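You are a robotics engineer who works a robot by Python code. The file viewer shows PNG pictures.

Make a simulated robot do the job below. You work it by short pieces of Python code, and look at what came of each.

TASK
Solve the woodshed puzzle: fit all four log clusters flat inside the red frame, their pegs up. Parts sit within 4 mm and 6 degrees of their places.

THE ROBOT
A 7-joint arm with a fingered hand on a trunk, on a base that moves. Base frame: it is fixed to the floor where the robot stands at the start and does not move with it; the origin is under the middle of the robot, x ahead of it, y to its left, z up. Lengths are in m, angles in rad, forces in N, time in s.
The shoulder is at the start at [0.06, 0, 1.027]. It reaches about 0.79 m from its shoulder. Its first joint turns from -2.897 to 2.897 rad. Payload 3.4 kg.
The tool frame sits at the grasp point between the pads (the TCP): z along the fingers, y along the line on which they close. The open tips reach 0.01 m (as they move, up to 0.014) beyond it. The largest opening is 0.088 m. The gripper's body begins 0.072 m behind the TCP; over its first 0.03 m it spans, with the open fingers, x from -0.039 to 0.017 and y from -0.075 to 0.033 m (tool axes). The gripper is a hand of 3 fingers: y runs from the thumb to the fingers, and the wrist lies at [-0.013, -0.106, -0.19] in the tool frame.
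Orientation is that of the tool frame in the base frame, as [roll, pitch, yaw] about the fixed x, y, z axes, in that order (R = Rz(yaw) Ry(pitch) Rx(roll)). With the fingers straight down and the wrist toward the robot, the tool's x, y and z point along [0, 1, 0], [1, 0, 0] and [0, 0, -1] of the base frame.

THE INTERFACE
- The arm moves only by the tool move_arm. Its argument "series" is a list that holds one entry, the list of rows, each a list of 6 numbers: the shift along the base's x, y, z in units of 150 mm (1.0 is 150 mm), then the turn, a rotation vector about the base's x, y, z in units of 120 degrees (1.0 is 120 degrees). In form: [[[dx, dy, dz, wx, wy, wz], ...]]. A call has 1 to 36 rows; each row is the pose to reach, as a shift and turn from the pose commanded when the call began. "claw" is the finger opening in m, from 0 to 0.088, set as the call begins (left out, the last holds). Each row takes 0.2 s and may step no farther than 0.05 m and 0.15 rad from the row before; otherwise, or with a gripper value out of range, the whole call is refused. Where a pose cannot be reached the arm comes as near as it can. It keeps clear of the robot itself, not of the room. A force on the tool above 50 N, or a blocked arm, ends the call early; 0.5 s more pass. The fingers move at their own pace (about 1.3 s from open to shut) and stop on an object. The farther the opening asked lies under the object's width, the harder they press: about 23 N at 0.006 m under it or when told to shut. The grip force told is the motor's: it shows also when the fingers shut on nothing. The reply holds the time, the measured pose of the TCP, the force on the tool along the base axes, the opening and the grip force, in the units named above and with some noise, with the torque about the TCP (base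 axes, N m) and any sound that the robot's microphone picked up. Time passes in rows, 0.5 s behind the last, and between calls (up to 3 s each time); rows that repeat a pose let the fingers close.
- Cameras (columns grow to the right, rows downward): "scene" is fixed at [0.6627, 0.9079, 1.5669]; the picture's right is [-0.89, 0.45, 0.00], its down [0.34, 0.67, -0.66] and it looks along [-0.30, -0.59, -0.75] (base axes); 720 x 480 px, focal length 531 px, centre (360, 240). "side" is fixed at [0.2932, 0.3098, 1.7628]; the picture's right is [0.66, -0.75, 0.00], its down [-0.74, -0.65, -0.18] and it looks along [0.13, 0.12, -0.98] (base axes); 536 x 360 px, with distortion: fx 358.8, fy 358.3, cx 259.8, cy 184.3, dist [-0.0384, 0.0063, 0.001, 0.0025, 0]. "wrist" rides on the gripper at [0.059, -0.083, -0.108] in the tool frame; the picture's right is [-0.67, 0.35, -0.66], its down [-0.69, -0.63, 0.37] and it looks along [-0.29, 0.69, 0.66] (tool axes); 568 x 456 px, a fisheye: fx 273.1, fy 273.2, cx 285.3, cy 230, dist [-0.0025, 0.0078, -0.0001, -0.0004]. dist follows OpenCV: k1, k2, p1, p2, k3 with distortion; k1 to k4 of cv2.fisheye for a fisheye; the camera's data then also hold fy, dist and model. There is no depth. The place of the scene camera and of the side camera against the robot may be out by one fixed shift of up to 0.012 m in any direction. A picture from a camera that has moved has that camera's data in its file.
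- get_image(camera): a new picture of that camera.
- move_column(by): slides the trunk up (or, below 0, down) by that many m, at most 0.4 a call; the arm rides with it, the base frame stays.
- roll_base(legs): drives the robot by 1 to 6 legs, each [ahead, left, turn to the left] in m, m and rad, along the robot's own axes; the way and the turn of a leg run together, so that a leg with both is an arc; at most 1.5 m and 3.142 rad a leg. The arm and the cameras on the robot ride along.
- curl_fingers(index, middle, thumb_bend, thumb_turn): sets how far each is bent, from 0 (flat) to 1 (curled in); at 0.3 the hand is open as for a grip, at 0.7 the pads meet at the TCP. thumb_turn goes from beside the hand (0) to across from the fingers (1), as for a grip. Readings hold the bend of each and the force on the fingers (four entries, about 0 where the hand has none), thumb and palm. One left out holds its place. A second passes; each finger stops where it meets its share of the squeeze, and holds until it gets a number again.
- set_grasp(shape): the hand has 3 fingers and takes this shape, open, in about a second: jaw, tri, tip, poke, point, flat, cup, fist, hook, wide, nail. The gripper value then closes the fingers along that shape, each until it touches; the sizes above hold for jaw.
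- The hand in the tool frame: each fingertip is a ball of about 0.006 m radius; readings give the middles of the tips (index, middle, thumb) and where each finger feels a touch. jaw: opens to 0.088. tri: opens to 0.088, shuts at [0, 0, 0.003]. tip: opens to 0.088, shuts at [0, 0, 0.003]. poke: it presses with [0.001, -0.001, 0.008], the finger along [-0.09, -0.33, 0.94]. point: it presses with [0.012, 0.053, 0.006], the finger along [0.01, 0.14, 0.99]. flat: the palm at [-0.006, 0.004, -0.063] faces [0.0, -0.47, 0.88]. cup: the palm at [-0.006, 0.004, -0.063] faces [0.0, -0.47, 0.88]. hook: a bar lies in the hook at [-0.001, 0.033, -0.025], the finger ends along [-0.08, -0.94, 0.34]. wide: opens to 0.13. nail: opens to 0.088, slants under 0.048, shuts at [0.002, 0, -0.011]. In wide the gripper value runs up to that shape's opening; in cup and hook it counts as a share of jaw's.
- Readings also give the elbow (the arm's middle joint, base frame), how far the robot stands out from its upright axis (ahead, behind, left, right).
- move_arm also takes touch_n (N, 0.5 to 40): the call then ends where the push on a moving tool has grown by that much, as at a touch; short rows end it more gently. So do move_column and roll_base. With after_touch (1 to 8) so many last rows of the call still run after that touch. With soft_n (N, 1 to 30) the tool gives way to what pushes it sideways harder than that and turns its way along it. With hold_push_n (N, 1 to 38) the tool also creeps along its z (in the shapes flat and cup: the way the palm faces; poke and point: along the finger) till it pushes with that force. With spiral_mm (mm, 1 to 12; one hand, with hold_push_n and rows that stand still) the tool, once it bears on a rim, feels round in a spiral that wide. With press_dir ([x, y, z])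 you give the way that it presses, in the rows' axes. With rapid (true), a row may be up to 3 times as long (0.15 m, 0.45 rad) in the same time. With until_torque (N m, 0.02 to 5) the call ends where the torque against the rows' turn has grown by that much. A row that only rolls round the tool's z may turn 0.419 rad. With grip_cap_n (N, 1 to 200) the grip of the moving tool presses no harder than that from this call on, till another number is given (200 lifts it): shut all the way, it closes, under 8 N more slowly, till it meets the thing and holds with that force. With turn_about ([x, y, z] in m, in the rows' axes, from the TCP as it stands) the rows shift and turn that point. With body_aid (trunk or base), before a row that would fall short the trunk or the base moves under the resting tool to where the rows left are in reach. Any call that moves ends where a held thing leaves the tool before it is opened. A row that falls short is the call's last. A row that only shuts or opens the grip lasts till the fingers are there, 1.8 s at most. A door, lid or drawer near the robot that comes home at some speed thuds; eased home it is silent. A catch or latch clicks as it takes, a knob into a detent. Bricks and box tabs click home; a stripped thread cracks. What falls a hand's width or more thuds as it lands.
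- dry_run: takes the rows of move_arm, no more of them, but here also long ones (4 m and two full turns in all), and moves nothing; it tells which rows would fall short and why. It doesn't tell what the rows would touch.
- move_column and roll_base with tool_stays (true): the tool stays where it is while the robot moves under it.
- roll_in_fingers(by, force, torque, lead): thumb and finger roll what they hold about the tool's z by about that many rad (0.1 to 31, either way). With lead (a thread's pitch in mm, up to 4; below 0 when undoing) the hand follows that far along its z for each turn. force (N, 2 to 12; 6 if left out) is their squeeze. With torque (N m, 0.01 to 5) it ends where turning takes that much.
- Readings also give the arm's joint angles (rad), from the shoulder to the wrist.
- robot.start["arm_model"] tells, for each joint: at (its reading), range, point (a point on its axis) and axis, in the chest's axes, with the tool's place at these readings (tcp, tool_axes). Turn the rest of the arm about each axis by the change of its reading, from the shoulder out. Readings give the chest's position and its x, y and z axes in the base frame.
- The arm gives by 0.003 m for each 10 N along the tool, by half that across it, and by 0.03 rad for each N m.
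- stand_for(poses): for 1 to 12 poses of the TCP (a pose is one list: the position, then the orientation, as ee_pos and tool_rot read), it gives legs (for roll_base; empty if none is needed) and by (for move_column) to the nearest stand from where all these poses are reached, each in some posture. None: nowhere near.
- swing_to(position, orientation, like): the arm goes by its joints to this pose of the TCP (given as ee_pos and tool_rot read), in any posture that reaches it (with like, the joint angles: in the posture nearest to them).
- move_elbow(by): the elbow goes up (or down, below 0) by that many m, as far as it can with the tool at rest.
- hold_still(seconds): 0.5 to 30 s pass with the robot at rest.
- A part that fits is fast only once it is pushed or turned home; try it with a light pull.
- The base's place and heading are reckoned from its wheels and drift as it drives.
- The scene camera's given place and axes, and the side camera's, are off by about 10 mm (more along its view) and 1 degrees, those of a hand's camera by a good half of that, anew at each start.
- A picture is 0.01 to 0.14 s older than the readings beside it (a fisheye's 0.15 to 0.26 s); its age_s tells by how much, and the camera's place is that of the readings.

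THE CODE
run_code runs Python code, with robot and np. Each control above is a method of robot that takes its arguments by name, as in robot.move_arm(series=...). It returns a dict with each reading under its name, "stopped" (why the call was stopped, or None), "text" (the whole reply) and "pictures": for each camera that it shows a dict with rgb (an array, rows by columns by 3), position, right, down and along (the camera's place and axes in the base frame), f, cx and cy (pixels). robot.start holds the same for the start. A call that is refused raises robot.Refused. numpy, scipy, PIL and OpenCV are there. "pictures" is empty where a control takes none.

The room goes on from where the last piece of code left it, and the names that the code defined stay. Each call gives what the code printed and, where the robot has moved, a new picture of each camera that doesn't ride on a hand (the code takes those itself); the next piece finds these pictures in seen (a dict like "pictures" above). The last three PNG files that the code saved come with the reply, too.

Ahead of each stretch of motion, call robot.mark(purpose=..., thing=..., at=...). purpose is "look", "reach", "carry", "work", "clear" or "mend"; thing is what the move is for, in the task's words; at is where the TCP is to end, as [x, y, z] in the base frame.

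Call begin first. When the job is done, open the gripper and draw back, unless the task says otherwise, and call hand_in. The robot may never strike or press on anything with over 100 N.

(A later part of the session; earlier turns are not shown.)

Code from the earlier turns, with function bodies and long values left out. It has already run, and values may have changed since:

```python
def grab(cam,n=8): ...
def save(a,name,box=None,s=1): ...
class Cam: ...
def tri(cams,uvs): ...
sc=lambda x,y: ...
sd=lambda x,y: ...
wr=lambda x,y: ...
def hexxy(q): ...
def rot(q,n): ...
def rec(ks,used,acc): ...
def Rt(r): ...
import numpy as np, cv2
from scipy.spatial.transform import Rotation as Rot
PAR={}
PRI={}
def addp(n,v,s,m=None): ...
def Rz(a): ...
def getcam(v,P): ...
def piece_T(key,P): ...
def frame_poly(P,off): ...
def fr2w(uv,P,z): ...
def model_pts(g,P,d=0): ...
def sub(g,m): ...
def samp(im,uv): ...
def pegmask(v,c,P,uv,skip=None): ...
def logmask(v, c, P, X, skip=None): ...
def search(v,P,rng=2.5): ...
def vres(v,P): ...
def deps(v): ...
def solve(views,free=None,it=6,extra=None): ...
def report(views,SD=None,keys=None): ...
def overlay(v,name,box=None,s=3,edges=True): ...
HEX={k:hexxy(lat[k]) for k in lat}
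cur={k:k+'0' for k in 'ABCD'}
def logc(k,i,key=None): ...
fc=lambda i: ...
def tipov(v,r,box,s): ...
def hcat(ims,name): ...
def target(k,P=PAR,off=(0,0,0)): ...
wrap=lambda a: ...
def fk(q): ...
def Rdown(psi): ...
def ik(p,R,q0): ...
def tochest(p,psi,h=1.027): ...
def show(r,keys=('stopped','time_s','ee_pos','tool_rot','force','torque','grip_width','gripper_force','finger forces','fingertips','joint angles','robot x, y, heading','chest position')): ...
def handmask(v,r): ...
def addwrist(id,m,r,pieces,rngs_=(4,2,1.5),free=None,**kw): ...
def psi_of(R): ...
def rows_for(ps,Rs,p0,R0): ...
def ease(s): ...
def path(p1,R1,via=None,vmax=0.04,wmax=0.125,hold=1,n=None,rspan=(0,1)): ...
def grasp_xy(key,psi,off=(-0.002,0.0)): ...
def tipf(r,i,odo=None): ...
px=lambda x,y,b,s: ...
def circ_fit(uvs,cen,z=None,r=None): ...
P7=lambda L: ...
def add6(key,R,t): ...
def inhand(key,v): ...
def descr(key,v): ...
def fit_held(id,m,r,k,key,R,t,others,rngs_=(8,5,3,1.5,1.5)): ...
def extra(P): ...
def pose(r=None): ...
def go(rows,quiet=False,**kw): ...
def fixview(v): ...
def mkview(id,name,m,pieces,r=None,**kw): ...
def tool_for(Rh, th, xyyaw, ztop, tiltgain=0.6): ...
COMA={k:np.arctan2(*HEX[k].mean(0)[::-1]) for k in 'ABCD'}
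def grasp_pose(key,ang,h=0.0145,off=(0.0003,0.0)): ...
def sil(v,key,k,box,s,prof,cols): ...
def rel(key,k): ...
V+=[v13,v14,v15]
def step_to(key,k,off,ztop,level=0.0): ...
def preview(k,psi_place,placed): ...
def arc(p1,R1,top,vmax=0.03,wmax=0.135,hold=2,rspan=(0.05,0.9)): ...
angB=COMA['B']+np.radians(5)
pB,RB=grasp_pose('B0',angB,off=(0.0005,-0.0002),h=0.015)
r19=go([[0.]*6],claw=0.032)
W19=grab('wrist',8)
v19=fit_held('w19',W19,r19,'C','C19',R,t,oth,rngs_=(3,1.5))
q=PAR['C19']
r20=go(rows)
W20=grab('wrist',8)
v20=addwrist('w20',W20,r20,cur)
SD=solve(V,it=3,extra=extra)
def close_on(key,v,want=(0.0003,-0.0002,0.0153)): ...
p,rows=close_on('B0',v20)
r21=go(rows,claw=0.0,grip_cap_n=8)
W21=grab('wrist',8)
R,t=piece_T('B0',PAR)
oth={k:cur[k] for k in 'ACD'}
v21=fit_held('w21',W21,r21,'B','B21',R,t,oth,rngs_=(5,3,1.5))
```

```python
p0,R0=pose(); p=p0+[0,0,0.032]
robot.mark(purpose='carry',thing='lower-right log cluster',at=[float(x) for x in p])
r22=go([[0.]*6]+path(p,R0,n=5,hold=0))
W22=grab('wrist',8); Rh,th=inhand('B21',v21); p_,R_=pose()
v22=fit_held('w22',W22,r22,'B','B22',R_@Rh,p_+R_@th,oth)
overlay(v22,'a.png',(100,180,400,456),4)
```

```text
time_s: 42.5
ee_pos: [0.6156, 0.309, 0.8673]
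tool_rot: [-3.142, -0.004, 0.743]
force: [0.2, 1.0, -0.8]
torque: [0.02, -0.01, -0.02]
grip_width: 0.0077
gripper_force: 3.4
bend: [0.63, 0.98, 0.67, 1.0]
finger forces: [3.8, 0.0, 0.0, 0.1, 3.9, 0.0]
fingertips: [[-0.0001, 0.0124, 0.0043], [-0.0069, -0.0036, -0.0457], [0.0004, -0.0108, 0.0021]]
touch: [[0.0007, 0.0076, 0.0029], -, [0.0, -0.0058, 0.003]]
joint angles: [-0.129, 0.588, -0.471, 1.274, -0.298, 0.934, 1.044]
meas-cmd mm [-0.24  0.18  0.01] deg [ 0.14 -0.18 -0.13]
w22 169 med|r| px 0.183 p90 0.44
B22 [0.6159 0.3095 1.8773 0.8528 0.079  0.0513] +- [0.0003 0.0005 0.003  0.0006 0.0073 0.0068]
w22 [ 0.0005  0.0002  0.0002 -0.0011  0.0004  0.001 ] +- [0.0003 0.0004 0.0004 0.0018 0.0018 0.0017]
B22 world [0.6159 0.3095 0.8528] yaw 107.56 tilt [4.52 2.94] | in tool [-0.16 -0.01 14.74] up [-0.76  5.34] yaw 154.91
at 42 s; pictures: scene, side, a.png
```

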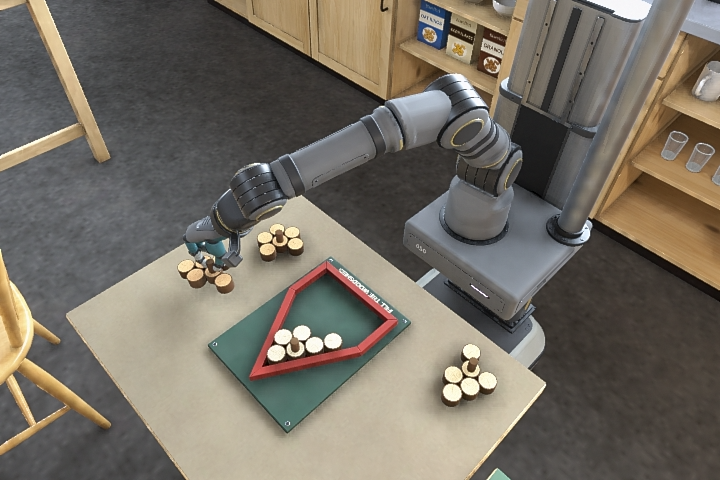

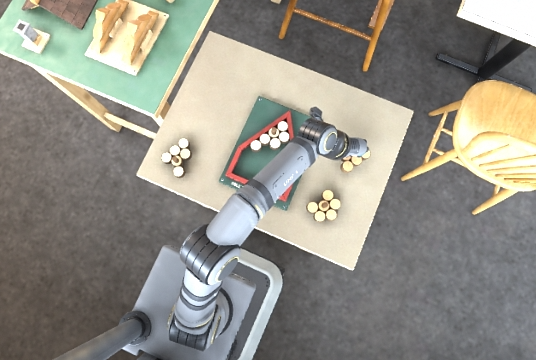

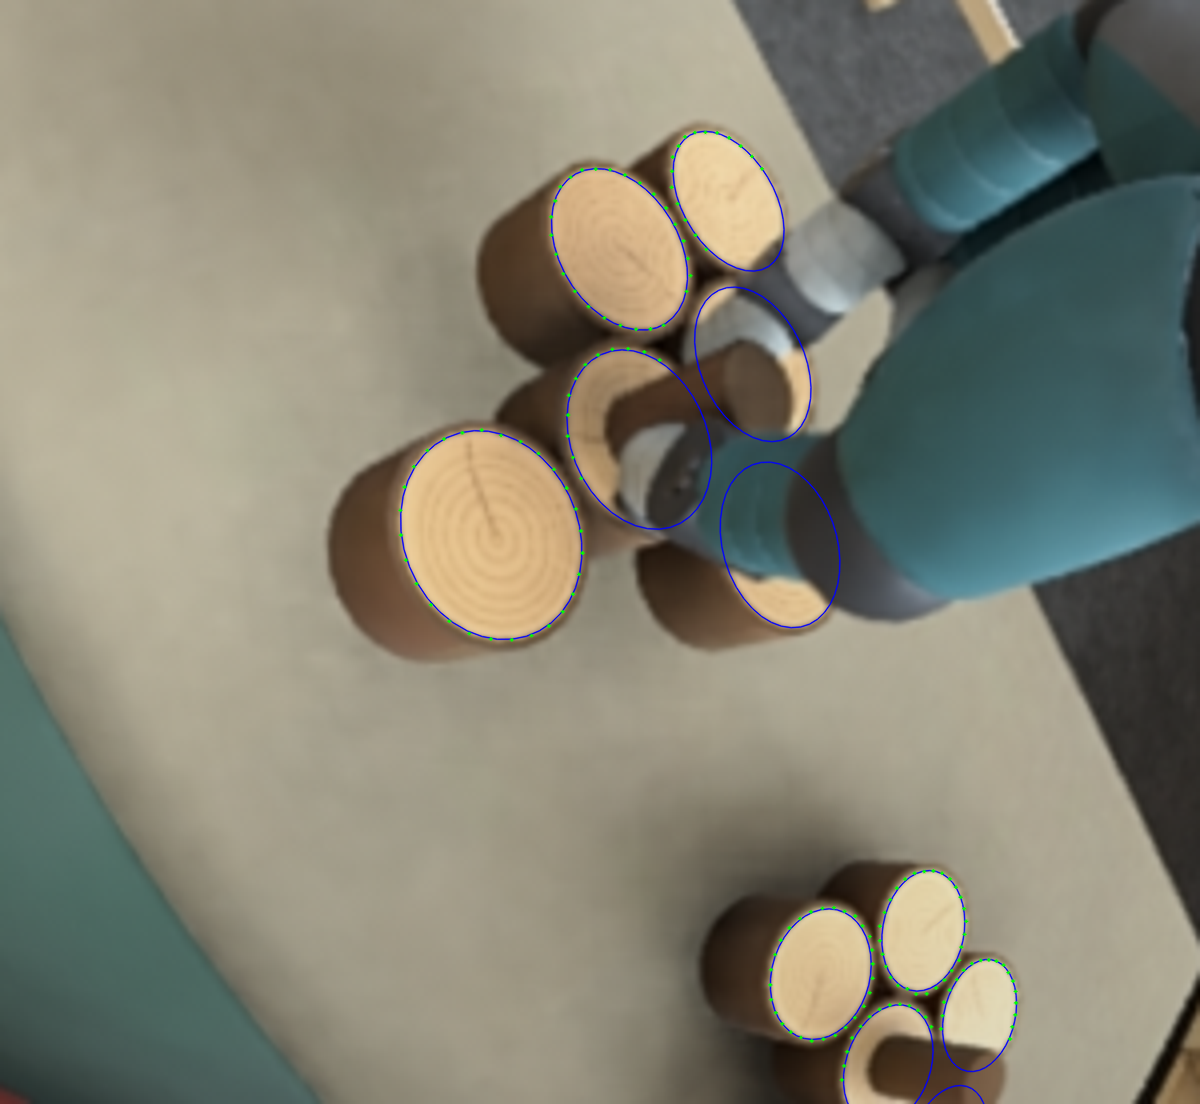

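```python
Rh,th=inhand('B22',v22); q=PAR['B22']
p,R=tool_for(Rh,th,[q[0],q[1],q[2]],0.854,1.0)
robot.mark(purpose='carry',thing='lower-right log cluster',at=[float(x) for x in p])
r23=go(path(p,R,n=3,hold=0),grip_cap_n=9)
W23=grab('wrist',8); p_,R_=pose()
v23=fit_held('w23',W23,r23,'B','B23',R_@Rh,p_+R_@th,oth,rngs_=(10,6,3,1.5,1.5))
overlay(v23,'a.png',(100,180,400,456),4)
```

```text
time_s: 43.6
ee_pos: [0.6156, 0.311, 0.8687]
tool_rot: [3.048, 0.016, 0.743]
force: [0.3, -0.4, -0.3]
torque: [0.01, 0.0, -0.02]
grip_width: 0.0079
gripper_force: 3.8
bend: [0.63, 0.98, 0.66, 1.0]
finger forces: [4.1, 0.1, 0.0, 0.0, 4.1, 0.1]
fingertips: [[-0.0001, 0.0124, 0.0043], [-0.0069, -0.0036, -0.0457], [0.0004, -0.0108, 0.0021]]
touch: [[0.0, 0.0086, 0.0042], -, [0.0004, -0.0056, 0.0033]]
joint angles: [-0.22, 0.576, -0.532, 1.34, -0.407, 0.883, 1.143]
meas-cmd mm [0.36 0.29 0.02] deg [-0.12  0.1  -0.04]
w23 162 med|r| px 0.183 p90 0.42
B23 [ 0.6158  0.31    1.8843  0.8547 -0.0076 -0.005 ] +- [0.0003 0.0005 0.0031 0.0006 0.0075 0.0069]
w23 [ 0.0001  0.0005 -0.     -0.0007  0.0003  0.0004] +- [0.0003 0.0004 0.0004 0.0018 0.0018 0.0017]
B23 world [0.6158 0.31   0.8547] yaw 107.96 tilt [-0.43 -0.29] | in tool [-0.22 -0.06 14.96] up [-0.9   4.86] yaw 155.28
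at 44 s; pictures: scene, side, a.png
```

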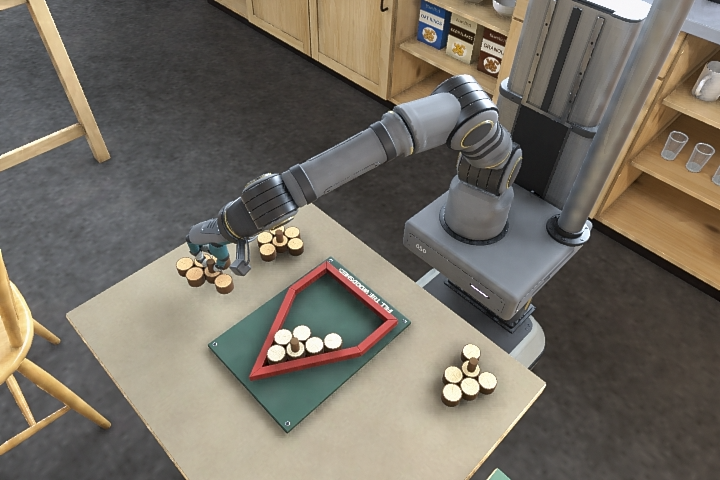

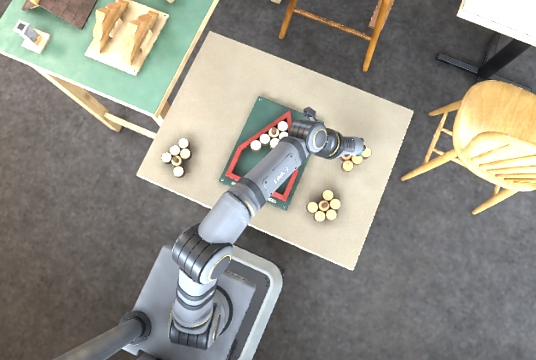

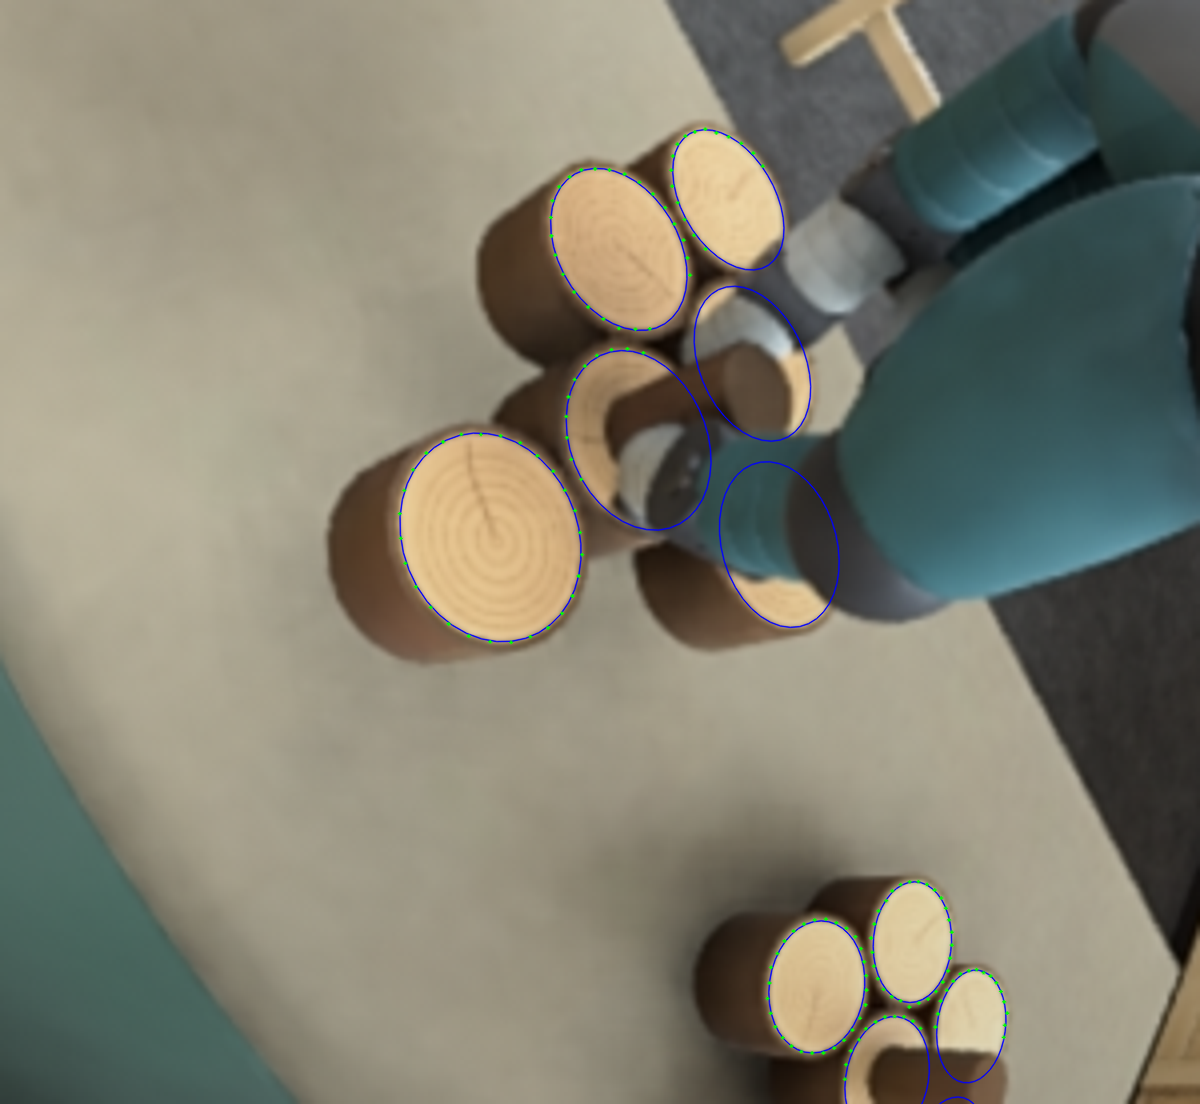

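```python
Rh,th=inhand('B23',v23)
p,R=tool_for(Rh,th,target('B',off=(-0.0025,0.0025,0)),0.852,1.0)
p0,_=pose()
rows=path(p,R,via=[(p0+p)/2+[0,0,0.010]],vmax=0.024,wmax=0.11,hold=2)
print(len(rows),np.degrees(psi_of(R)),robot.dry_run(series=[rows])['text'])
robot.mark(purpose='carry',thing='lower-right log cluster',at=[float(x) for x in p])
r24=go(rows)
W24=grab('wrist',8); p_,R_=pose()
v24=fit_held('w24',W24,r24,'B','B24',R_@Rh,p_+R_@th,oth); rel('B24','B')
overlay(v24,'a.png',(0,170,420,456),4)
```

```text
18 -107.69243173477308 every row is in reach
fingertips at the last pose, as now bent (base frame): [[0.453, 0.429, 0.864], [0.453, 0.449, 0.913], [0.46, 0.451, 0.863]]
time_s: 47.6
ee_pos: [0.4564, 0.4405, 0.8667]
tool_rot: [3.057, 0.012, -0.314]
force: [0.1, 1.1, 0.1]
mean force: [0.06, 0.01, -0.45]
torque: [0.0, 0.0, -0.03]
grip_width: 0.0088
gripper_force: 4.2
bend: [0.64, 0.99, 0.66, 1.0]
finger forces: [4.0, 0.0, 0.1, 0.0, 4.1, 0.0]
fingertips: [[-0.0001, 0.0105, 0.0041], [-0.0073, -0.002, -0.0466], [0.0004, -0.0108, 0.0021]]
touch: [[-0.0002, 0.0079, 0.003], -, [-0.0011, -0.0063, 0.0027]]
joint angles: [-0.614, 0.672, -0.644, 1.237, -0.194, 1.794, 2.175]
meas-cmd mm [-0.3   0.81 -0.2 ] deg [-0.05 -0.2  -0.22]
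w24 500 med|r| px 0.131 p90 0.34
B24 [ 0.456   0.4396  0.8338  0.8537 -0.0191 -0.0019] +- [0.0002 0.0002 0.0025 0.0004 0.0045 0.0085]
w24 [ 0.0005  0.0005  0.0012 -0.001   0.0007 -0.0008] +- [0.0001 0.     0.0001 0.0005 0.001  0.0003]
B24 world [0.456  0.4396 0.8537] yaw 47.77 tilt [-1.1  -0.11] | in tool [-0.33 -0.33 14.62] up [-1.16  3.91] yaw 155.77
B24 off target (u,v) mm [-3.39  2.91] yaw deg 0.22
at 48 s; pictures: scene, side, a.png
```

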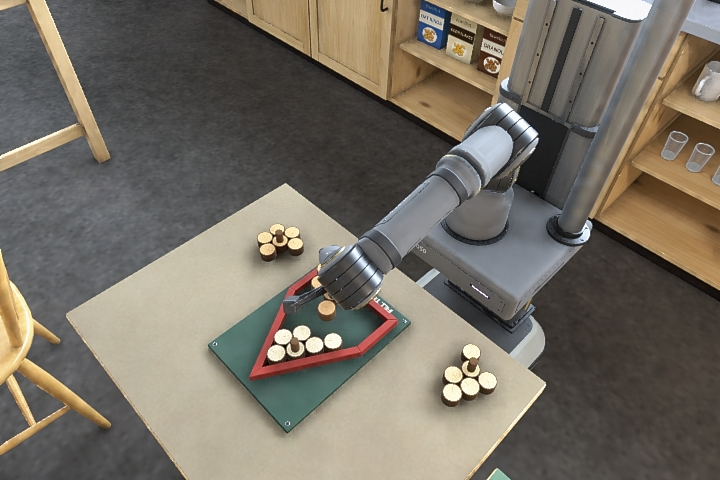

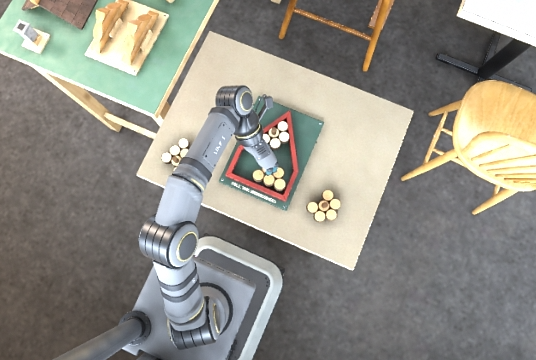

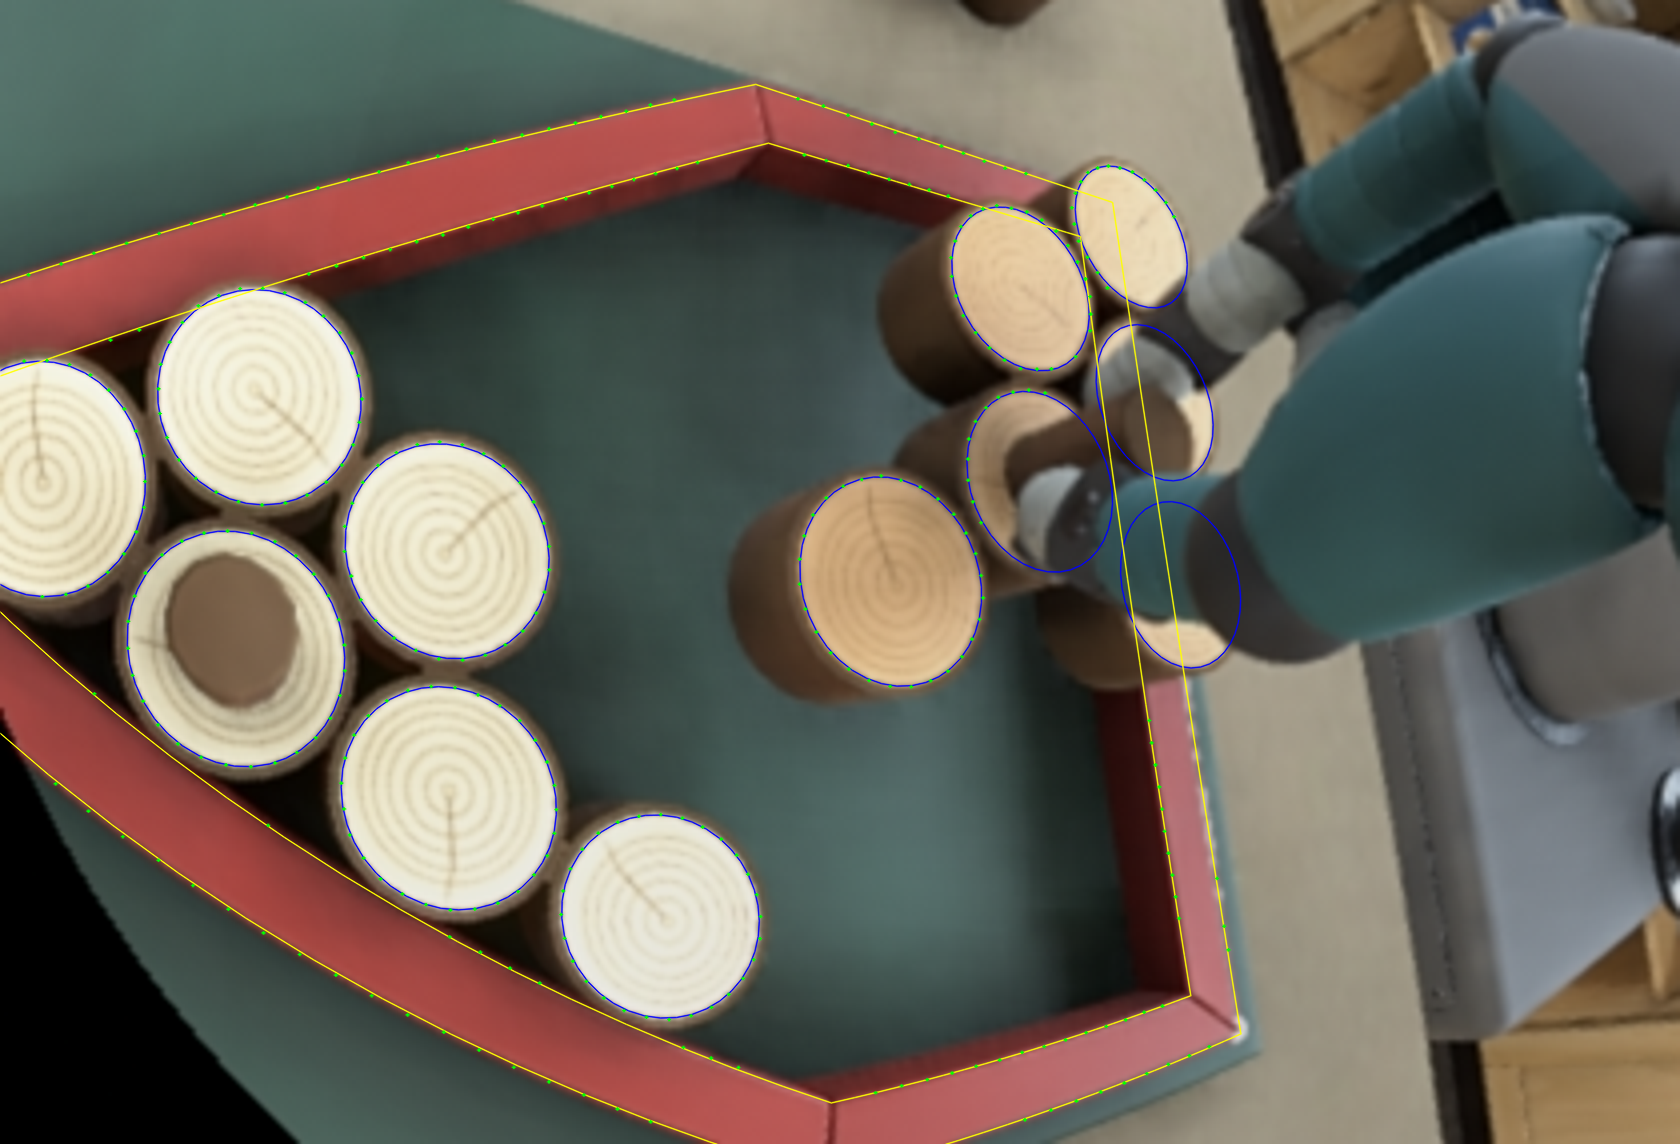

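```python
V+=[v21,v23,v24]
SD=solve(V,it=2,extra=extra); report([],SD,['wrist','zt','zf','bh','pitch','frame','fdim']); descr('B24',v24); rel('B24','B'); rel('Cin','C')
ZIN=PAR['zt'][0]+PAR['bh'][0]
p,R=step_to('B24','B',(0.0005,-0.0005,0),ZIN+0.0012,level=0.8)
pa,_=step_to('B24','B',(-0.002,0.002,0),ZIN+0.008,level=0.8)
pb,_=step_to('B24','B',(-0.002,0.002,0),ZIN+0.001,level=0.8)
rows=path(p,R,via=[pa,pb],n=6,hold=2,rspan=(0,0.5))
robot.mark(purpose='carry',thing='lower-right log cluster',at=[float(x) for x in p])
r25=go(rows,touch_n=3)
W25=grab('wrist',8); p_,R_=pose(); Rh,th=inhand('B24',v24)
v25=fit_held('w25',W25,r25,'B','B25',R_@Rh,p_+R_@th,oth); rel('B25','B')
overlay(v25,'a.png',(0,170,420,456),4)
```

```text
wrist [-0.0021  0.0043  0.0023  0.0034 -0.0015  0.0077] +- [0.0002 0.0002 0.0008 0.0012 0.0009 0.0011]
zt [0.8214] +- [0.0008]
zf [0.8228] +- [0.0008]
pitch [0.0299] +- [0.]
bh [0.0083] +- [0.0002]
fdim [0.0756 0.0158 0.0161 0.0113] +- [0.0001 0.0036 0.0018 0.0001]
frame [ 0.425   0.4418 -1.2645] +- [0.0034 0.0011 0.0015]
B24 world [0.4559 0.4394 0.8537] yaw 47.74 tilt [-1.07 -0.12] | in tool [-0.32 -0.43 14.48] up [-1.14  3.9 ] yaw 155.75
B24 off target (u,v) mm [-3.37  2.9 ] yaw deg 0.19
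Cin off target (u,v) mm [0.31 1.65] yaw deg -0.18
time_s: 49.5
ee_pos: [0.4543, 0.4353, 0.8442]
tool_rot: [3.066, 0.02, -0.313]
force: [0.7, 0.8, -0.8]
mean force: [0.3, 0.08, -0.19]
torque: [0.03, -0.01, -0.01]
grip_width: 0.0088
gripper_force: 3.7
bend: [0.64, 0.99, 0.66, 1.0]
finger forces: [4.1, 0.0, 0.0, 0.0, 4.1, 0.0]
fingertips: [[-0.0001, 0.0105, 0.0041], [-0.0073, -0.002, -0.0466], [0.0004, -0.0108, 0.0021]]
touch: [[-0.0011, 0.0075, 0.0027], -, [-0.0012, -0.0059, 0.0033]]
joint angles: [-0.616, 0.672, -0.639, 1.311, -0.182, 1.723, 2.194]
meas-cmd mm [-0.35  0.55  0.1 ] deg [-0.27 -0.02  0.01]
w25 466 med|r| px 0.159 p90 0.34
B25 [ 0.454   0.4347  0.833   0.83   -0.0081 -0.0033] +- [0.0002 0.0002 0.0025 0.0004 0.0045 0.0087]
w25 [ 0.0004  0.0003  0.0003 -0.001  -0.0011 -0.0016] +- [0.     0.     0.0001 0.0004 0.001  0.0003]
B25 world [0.454  0.4347 0.83  ] yaw 47.72 tilt [-0.46 -0.19] | in tool [-0.29 -0.38 14.62] up [-1.43  3.93] yaw 155.7
B25 off target (u,v) mm [ 0.55 -0.38] yaw deg 0.18
at 50 s; pictures: scene, side, a.png
```

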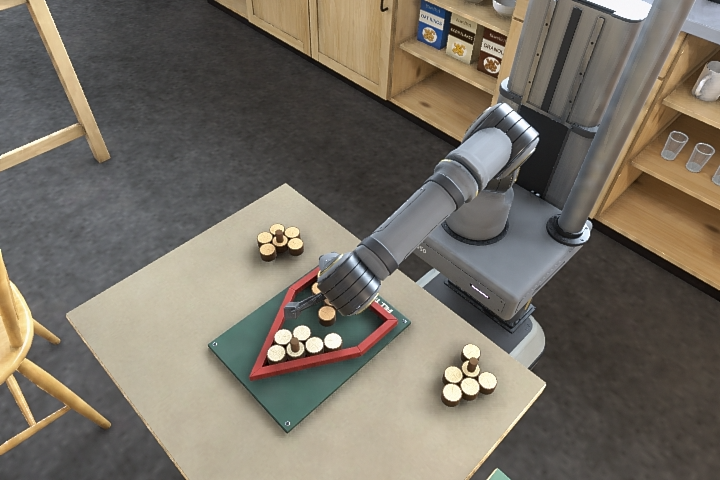

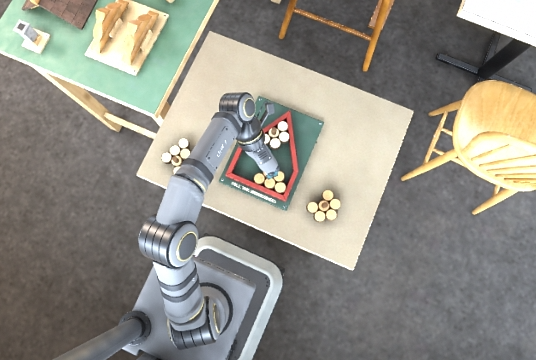

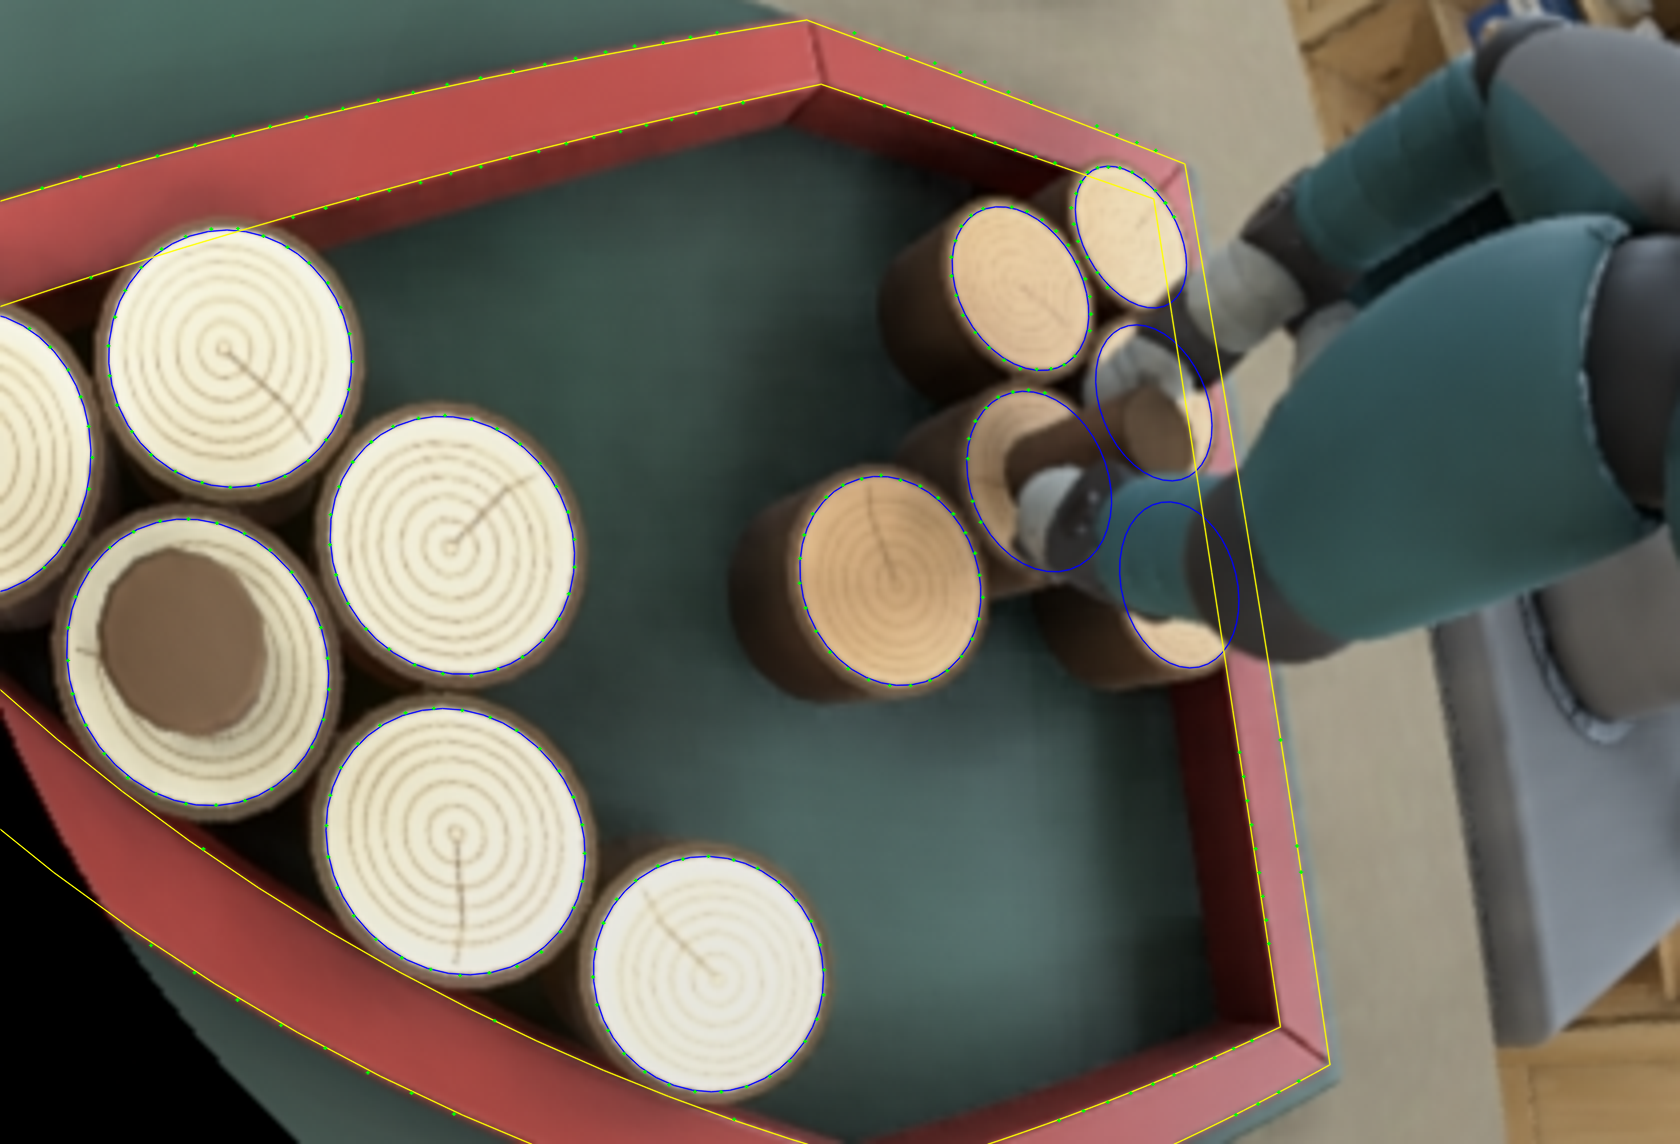

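```python
p,R=step_to('B25','B',(0.0011,-0.0011,0),ZIN-0.0003,level=0.5)
robot.mark(purpose='carry',thing='lower-right log cluster',at=[float(x) for x in p])
r26=go(path(p,R,n=2,hold=0))
W26=grab('wrist',8); R_,t_=piece_T('B25',PAR)
v26=fit_held('w26',W26,r26,'B','B26',R_,t_,oth,rngs_=(4,2,1.5)); rel('B26','B')
```

```text
time_s: 50.3
ee_pos: [0.4555, 0.4342, 0.8445]
tool_rot: [3.066, 0.02, -0.313]
force: [0.3, -0.1, -0.3]
torque: [0.01, 0.0, -0.02]
grip_width: 0.009
gripper_force: 3.6
bend: [0.64, 0.99, 0.66, 1.0]
finger forces: [4.0, 0.0, 0.0, 0.1, 4.6, 0.1]
fingertips: [[-0.0001, 0.0105, 0.0041], [-0.0073, -0.002, -0.0466], [0.0004, -0.0108, 0.0021]]
touch: [[0.001, 0.0072, 0.0028], -, [0.0004, -0.0071, 0.0032]]
joint angles: [-0.618, 0.67, -0.639, 1.316, -0.182, 1.719, 2.194]
meas-cmd mm [1.34 0.25 1.  ] deg [-0.5  -0.12  0.19]
w26 467 med|r| px 0.156 p90 0.34
B26 [ 0.454   0.4347  0.8327  0.8301 -0.0056 -0.0001] +- [0.0002 0.0002 0.0026 0.0004 0.0045 0.0091]
w26 [-0.0002  0.0006  0.0001 -0.001  -0.0015 -0.0007] +- [0.     0.     0.0001 0.0004 0.001  0.0003]
B26 world [0.454  0.4347 0.8301] yaw 47.71 tilt [-0.32 -0.01] | in tool [-0.3  -0.43 14.5 ] up [-1.22  4.  ] yaw 155.68
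B26 off target (u,v) mm [ 0.56 -0.33] yaw deg 0.16
at 50 s; pictures: scene, side
```

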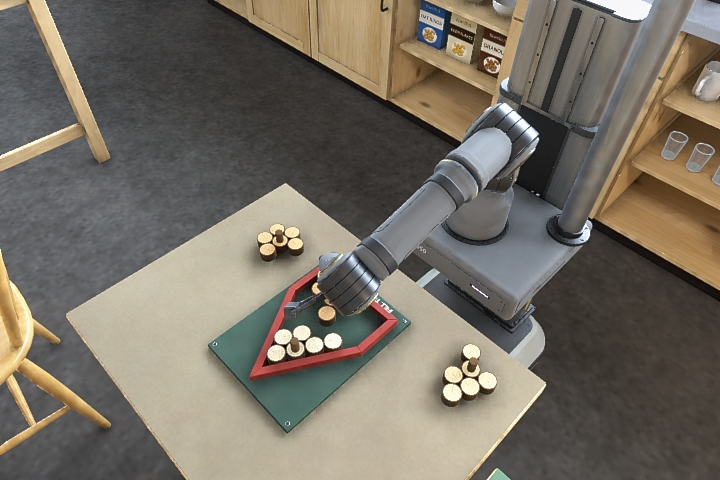

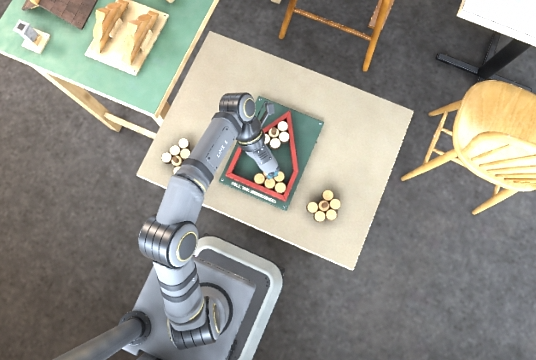

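```python
from scipy.optimize import minimize
RL=0.01455
def logs_uv(k,xyyaw):
    X=np.c_[HEX[k]*PAR['pitch'][0],np.zeros(6)]@Rz(xyyaw[2]).T+[xyyaw[0],xyyaw[1],0]
    return ((X-[*PAR['frame'][:2],0])@Rz(PAR['frame'][2]))[:,:2]
def gaps(k,xyyaw,placed):
    L=logs_uv(k,xyyaw); poly=frame_poly(PAR,0); g=[]
    for i in range(5):
        e=poly[(i+1)%5]-poly[i]; n=np.array([-e[1],e[0]])/np.linalg.norm(e); g.append(((L-poly[i])@n).min()-RL)
    for kk,q in placed.items(): g.append(np.linalg.norm(L[:,None]-logs_uv(kk,q)[None],axis=2).min()-2*RL)
    return np.array(g)*1000
def best(k,placed):
    f=lambda x:np.log(np.exp(-4*gaps(k,target(k,off=(x[0]/1000,x[1]/1000,np.radians(x[2]))),placed)).sum())+0.01*(x@x)
    x=minimize(f,np.zeros(3),method='Nelder-Mead',options=dict(initial_simplex=np.r_[np.zeros((1,3)),np.eye(3)*.5])).x
    off=(x[0]/1000,x[1]/1000,np.radians(x[2])); print(k,'best off',x.round(2),'gaps',gaps(k,target(k,off=off),placed).round(2)); return off
placed={'C':PAR['Cin'],'B':PAR['B26'][:3]}
print('C',gaps('C',PAR['Cin'],{}).round(2),'B',gaps('B',PAR['B26'][:3],{}).round(2))
best('A',placed); best('D',dict(placed,A=target('A',off=(-.0006,-.0005,0))))
```

```text
C [80.63 45.75  0.36  0.77 16.35] B [ 0.9   0.62 26.93 53.86 61.49]
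A best off [ 0.09 -0.15 -0.43] gaps [ 1.01 75.85 79.    1.78  1.16  2.26  0.98]
D best off [ 0.51 -0.16 -0.06] gaps [52.81  0.77  1.13 27.88 46.58  1.13  0.77  1.66]
at 50 s; pictures: none, as the robot has not moved
```

```python
robot.mark(purpose='clear',thing='lower-right log cluster',at=[float(x) for x in pose()[0]])
r27=go([[0.]*6],claw=0.032)
W27=grab('wrist',8)
addp('Bin',PAR['B26'][:3],[.02,.02,.2]); cur['B']='Bin'
v27=addwrist('w27',W27,r27,cur,rngs_=(3,1.5),free=['Bin']); V.append(v27); report([v27]); rel('Bin','B')
angA=COMA['A']+np.radians(15)
pA,RA=grasp_pose('A0',angA,off=(0.0003,-0.0002),h=0.0148)
rowsA=arc(pA,RA,0.895); print(np.degrees(psi_of(RA)),robot.dry_run(series=[rowsA])['text'])
```

```text
time_s: 51.8
ee_pos: [0.4552, 0.4342, 0.8445]
tool_rot: [3.066, 0.02, -0.313]
force: [-0.6, 0.0, -0.1]
mean force: [0.42, 0.09, 0.28]
torque: [-0.04, -0.01, -0.01]
grip_width: 0.0302
gripper_force: 0.1
bend: [0.55, 0.94, 0.56, 1.0]
finger forces: [0.1, 0.0, 0.0, 0.0, 0.0, 0.0]
fingertips: [[0.0002, 0.0221, 0.0044], [-0.0066, -0.0031, -0.0401], [-0.0008, -0.0234, 0.0022]]
joint angles: [-0.618, 0.67, -0.639, 1.318, -0.182, 1.719, 2.194]
meas-cmd mm [1.04 0.25 1.  ] deg [-0.5  -0.12  0.19]
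w27 453 med|r| px 0.151 p90 0.35
Bin off target (u,v) mm [ 0.71 -0.5 ] yaw deg 0.12
rows 14
[[0.     0.0009 0.0097 0.0307 0.0578 0.0874 0.1168 0.1435 0.1626 0.1687 0.1693 0.1693 0.1693 0.1693]
 [0.1693 0.1684 0.1596 0.1386 0.1115 0.0819 0.0525 0.0258 0.0067 0.0006 0.     0.     0.     0.    ]
 [0.8474 0.8588 0.8743 0.8847 0.8897 0.8909 0.8886 0.8818 0.8684 0.8515 0.8401 0.8362 0.8362 0.8362]]
-85.97692358626021 every row is in reach
fingertips at the last pose, as now bent (base frame): [[0.483, 0.246, 0.833], [0.475, 0.27, 0.877], [0.48, 0.291, 0.834]]
at 52 s; pictures: scene, side
```

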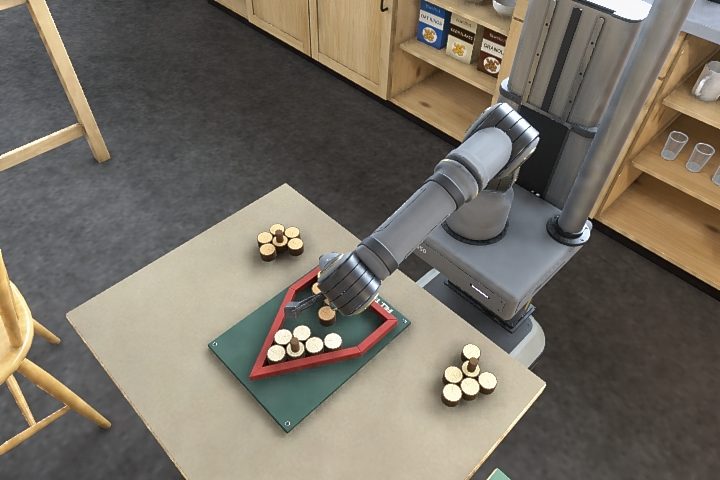

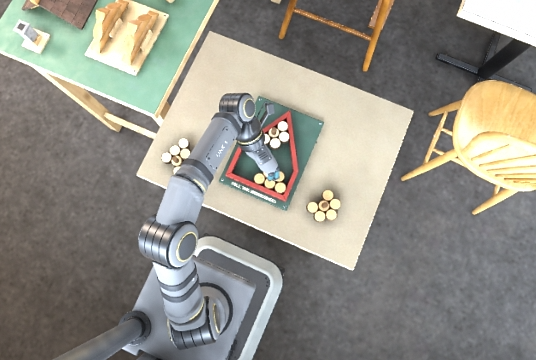

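```python
robot.mark(purpose='reach',thing='peg of the horseshoe log cluster',at=[float(x) for x in pA])
r28=go(rowsA)
W28=grab('wrist',8)
v28=addwrist('w28',W28,r28,cur); V.append(v28)
SD=solve(V,it=2,extra=extra); report([v28],SD,['wrist','w28','zt','bh','pitch','frame','Bin','A0'])
print('peg in tool',inhand('A0',v28)[1]*1000); rel('Cin','C'); rel('Bin','B')
overlay(v28,'a.png',(0,150,420,456),3)
```

```text
time_s: 54.7
ee_pos: [0.4815, 0.2674, 0.8362]
tool_rot: [-3.141, -0.002, 0.064]
force: [-0.2, -0.3, 0.3]
mean force: [-0.28, -0.02, -0.4]
torque: [0.0, 0.0, 0.0]
grip_width: 0.0308
gripper_force: 0.0
bend: [0.55, 0.93, 0.56, 1.0]
finger forces: [0.0, 0.0, 0.0, 0.0, 0.0, 0.1]
fingertips: [[0.0002, 0.0221, 0.0044], [-0.0066, -0.0031, -0.0401], [-0.0008, -0.0234, 0.0022]]
joint angles: [-0.438, 0.377, -0.733, 1.742, -0.44, 1.138, 1.744]
meas-cmd mm [-0.29  0.48  0.  ] deg [ 0.04 -0.11 -0.36]
w28 82 med|r| px 0.093 p90 0.31
wrist [-0.0021  0.0043  0.0024  0.0033 -0.0015  0.0075] +- [0.0002 0.0002 0.0008 0.0011 0.0009 0.001 ]
zt [0.8213] +- [0.0008]
pitch [0.0299] +- [0.]
bh [0.0084] +- [0.0002]
frame [ 0.425   0.4417 -1.2642] +- [0.0034 0.0011 0.0014]
A0 [0.4821 0.267  0.3321] +- [0.0004 0.0004 0.0018]
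Bin [0.4539 0.4344 0.8319] +- [0.0002 0.0002 0.0024]
w28 [-0.0001  0.0003  0.0003 -0.0006 -0.0001 -0.0004] +- [0.0003 0.0003 0.0003 0.0018 0.0019 0.0016]
peg in tool [ 0.52192879  0.39590294 16.03974176]
Cin off target (u,v) mm [0.33 1.64] yaw deg -0.2
Bin off target (u,v) mm [ 0.68 -0.5 ] yaw deg 0.1
at 55 s; pictures: scene, side, a.png
```

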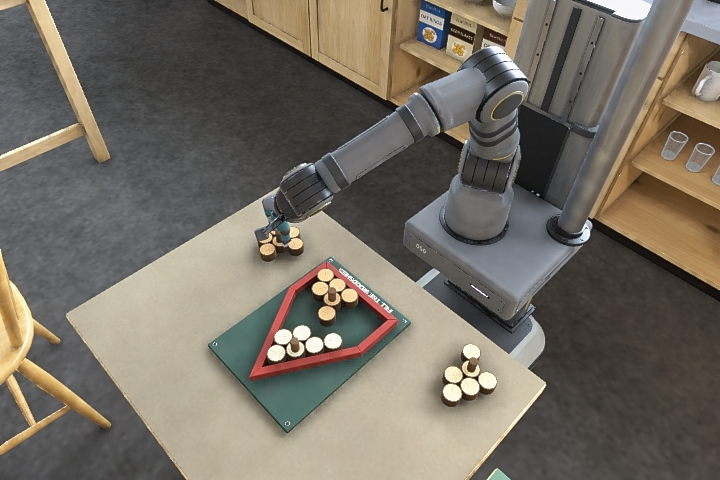

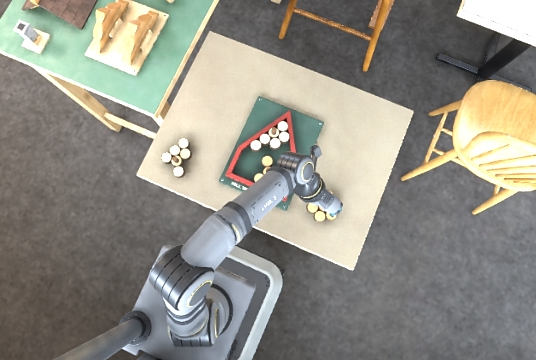

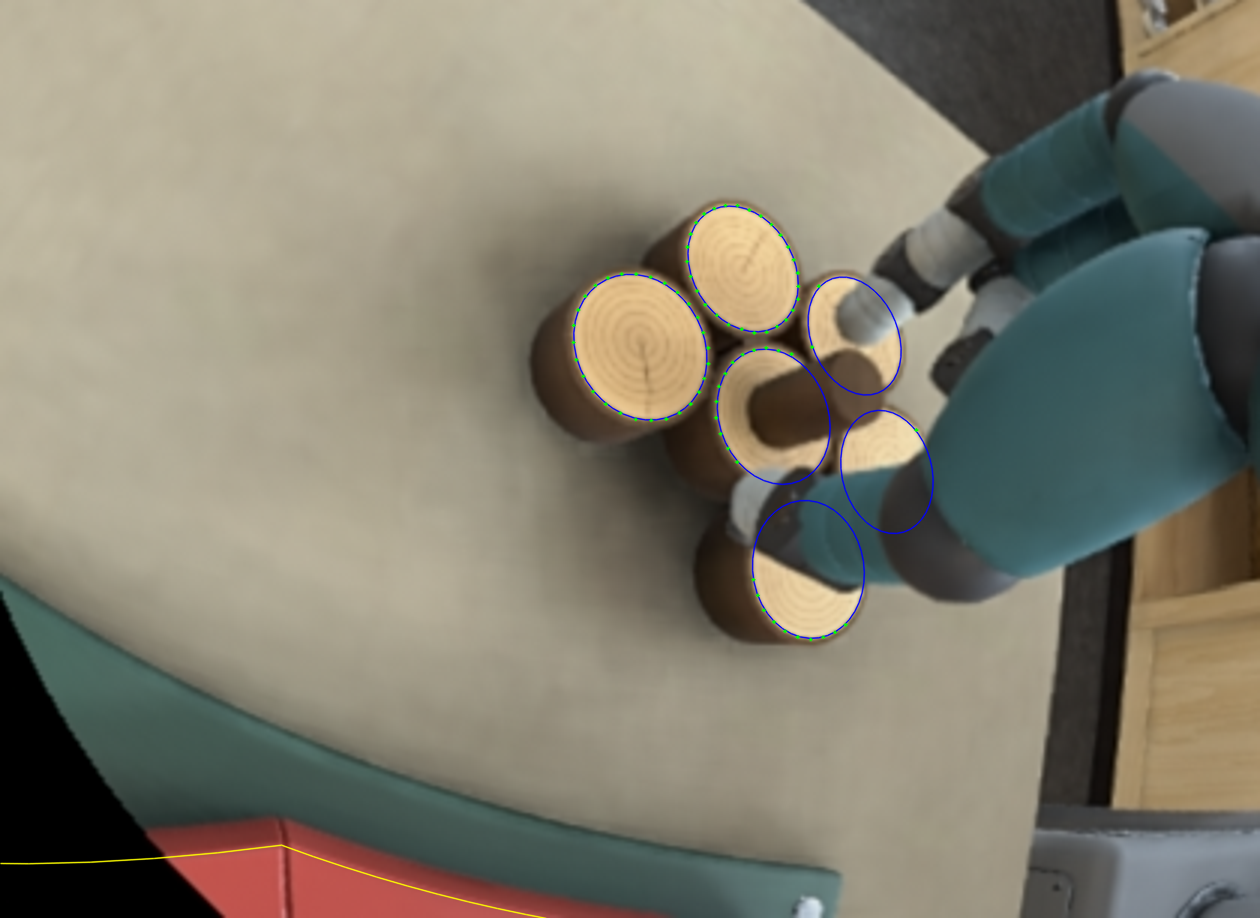

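```python
robot.mark(purpose='reach',thing='peg of the horseshoe log cluster',at=[float(x) for x in pose()[0]])
r29=go([[0.]*6]*3,claw=0.0,grip_cap_n=8)
W29=grab('wrist',8); R,t=piece_T('A0',PAR); oth={k:cur[k] for k in 'BCD'}
v29=fit_held('w29',W29,r29,'A','A29',R,t,oth,rngs_=(5,3,1.5))
```

```text
time_s: 56.6
ee_pos: [0.4816, 0.2668, 0.8369]
tool_rot: [-3.141, -0.004, 0.064]
force: [0.3, 0.7, -0.6]
mean force: [0.04, 0.05, 0.21]
torque: [-0.05, 0.01, -0.01]
grip_width: 0.0093
gripper_force: 7.8
bend: [0.65, 0.98, 0.65, 1.0]
finger forces: [7.9, 0.1, 0.0, 0.1, 8.0, 0.0]
fingertips: [[-0.0001, 0.0099, 0.0026], [-0.0072, -0.0028, -0.0461], [-0.0002, -0.0115, 0.0016]]
touch: [[0.0004, 0.0072, 0.003], -, [-0.0001, -0.0067, 0.0023]]
joint angles: [-0.436, 0.379, -0.733, 1.74, -0.438, 1.136, 1.744]
meas-cmd mm [-0.19 -0.12  0.7 ] deg [ 0.05 -0.23 -0.36]
w29 91 med|r| px 0.104 p90 0.24
A29 [ 0.4812  0.2674  0.3865  0.8222  0.0207 -0.0045] +- [0.0007 0.0007 0.0032 0.0007 0.005  0.006 ]
w29 [ 0. -0. -0. -0.  0. -0.] +- [0.0007 0.0007 0.0007 0.002  0.002  0.002 ]
A29 world [0.4812 0.2674 0.8222] yaw 22.15 tilt [ 1.18 -0.26] | in tool [-0.09 -0.56 14.89] up [-0.19  1.17] yaw 108.47
at 57 s; pictures: scene, side
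```

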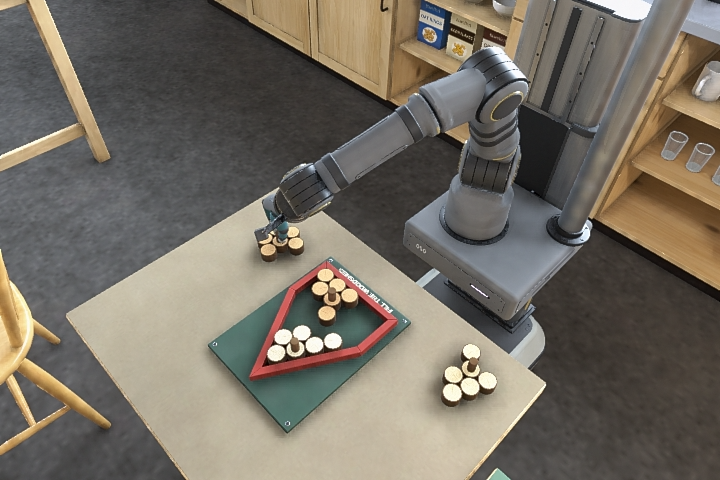

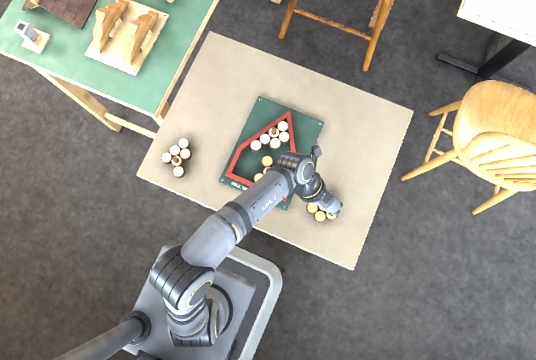

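```python
def clearance(rows,k,Rh,th,others):
    p0,R0=pose(); rr=np.r_[np.zeros((1,6)),np.array(rows)]; out=[]
    for i in range(len(rr)-1):
        m=1
        for s in np.linspace(0,1,6):
            x=rr[i]*(1-s)+rr[i+1]*s; R=Rot.from_rotvec(x[3:]*np.radians(120)).as_matrix()@R0; p=p0+x[:3]*.15
            L=np.c_[HEX[k]*PAR['pitch'][0],np.full(6,-.021)]@(R@Rh).T+p+R@th
            for kk,key in others.items():
                Ro,to=piece_T(key,PAR); O=np.c_[HEX[kk]*PAR['pitch'][0],np.zeros(6)]@Ro.T+to
                dp=np.maximum(np.linalg.norm(L[:,:2]-to[:2],axis=1)-RL-.007,L[:,2]-(to[2]+.024)).min()
                dl=np.maximum(np.linalg.norm(L[:,None,:2]-O[None,:,:2],axis=2)-2*RL,(L[:,2]-to[2])[:,None]).min()
                m=min(m,dp,dl)
        out.append(m)
    return np.round(np.array(out)*1000,1)
placed={'C':PAR['Cin'],'B':PAR['Bin']}; offA=best('A',placed)
Rh,th=inhand('A29',v29)
p,R=tool_for(Rh,th,target('A',off=offA),0.8555,0.7)
rows=arc(p,R,0.916,vmax=0.028,rspan=(0.1,0.8))
cl=clearance(rows,'A',Rh,th,oth); print(cl); print(robot.dry_run(series=[rows])['text'])
```

```text
A best off [ 0.14 -0.12 -0.6 ] gaps [ 0.99 75.84 78.93  1.85  1.14  2.15  0.96]
rows 19
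[[0.     0.0001 0.0008 0.0048 0.0173 0.0378 0.0624 0.0889 0.1161 0.1429 0.1682 0.1911 0.2103 0.2239 0.2289 0.2294 0.2294 0.2294 0.2294]
 [0.2294 0.2294 0.2286 0.2246 0.2121 0.1916 0.167  0.1405 0.1133 0.0866 0.0612 0.0384 0.0191 0.0055 0.0005 0.     0.     0.     0.    ]
 [0.8387 0.8462 0.8583 0.8741 0.8896 0.9002 0.9065 0.91   0.9115 0.9113 0.9094 0.9059 0.9002 0.8912 0.8803 0.8729 0.8704 0.8704 0.8704]]
[69.8 69.8 69.1 65.4 53.9 34.8 34.8 40.9 23.1 21.7 19.6 16.1 10.4  3.2  3.5  7.1  4.6  4.6  4.6]
every row is in reach
fingertips at the last pose, as now bent (base frame): [[0.441, 0.484, 0.868], [0.429, 0.493, 0.917], [0.431, 0.502, 0.869]]
at 57 s; pictures: scene, side
```

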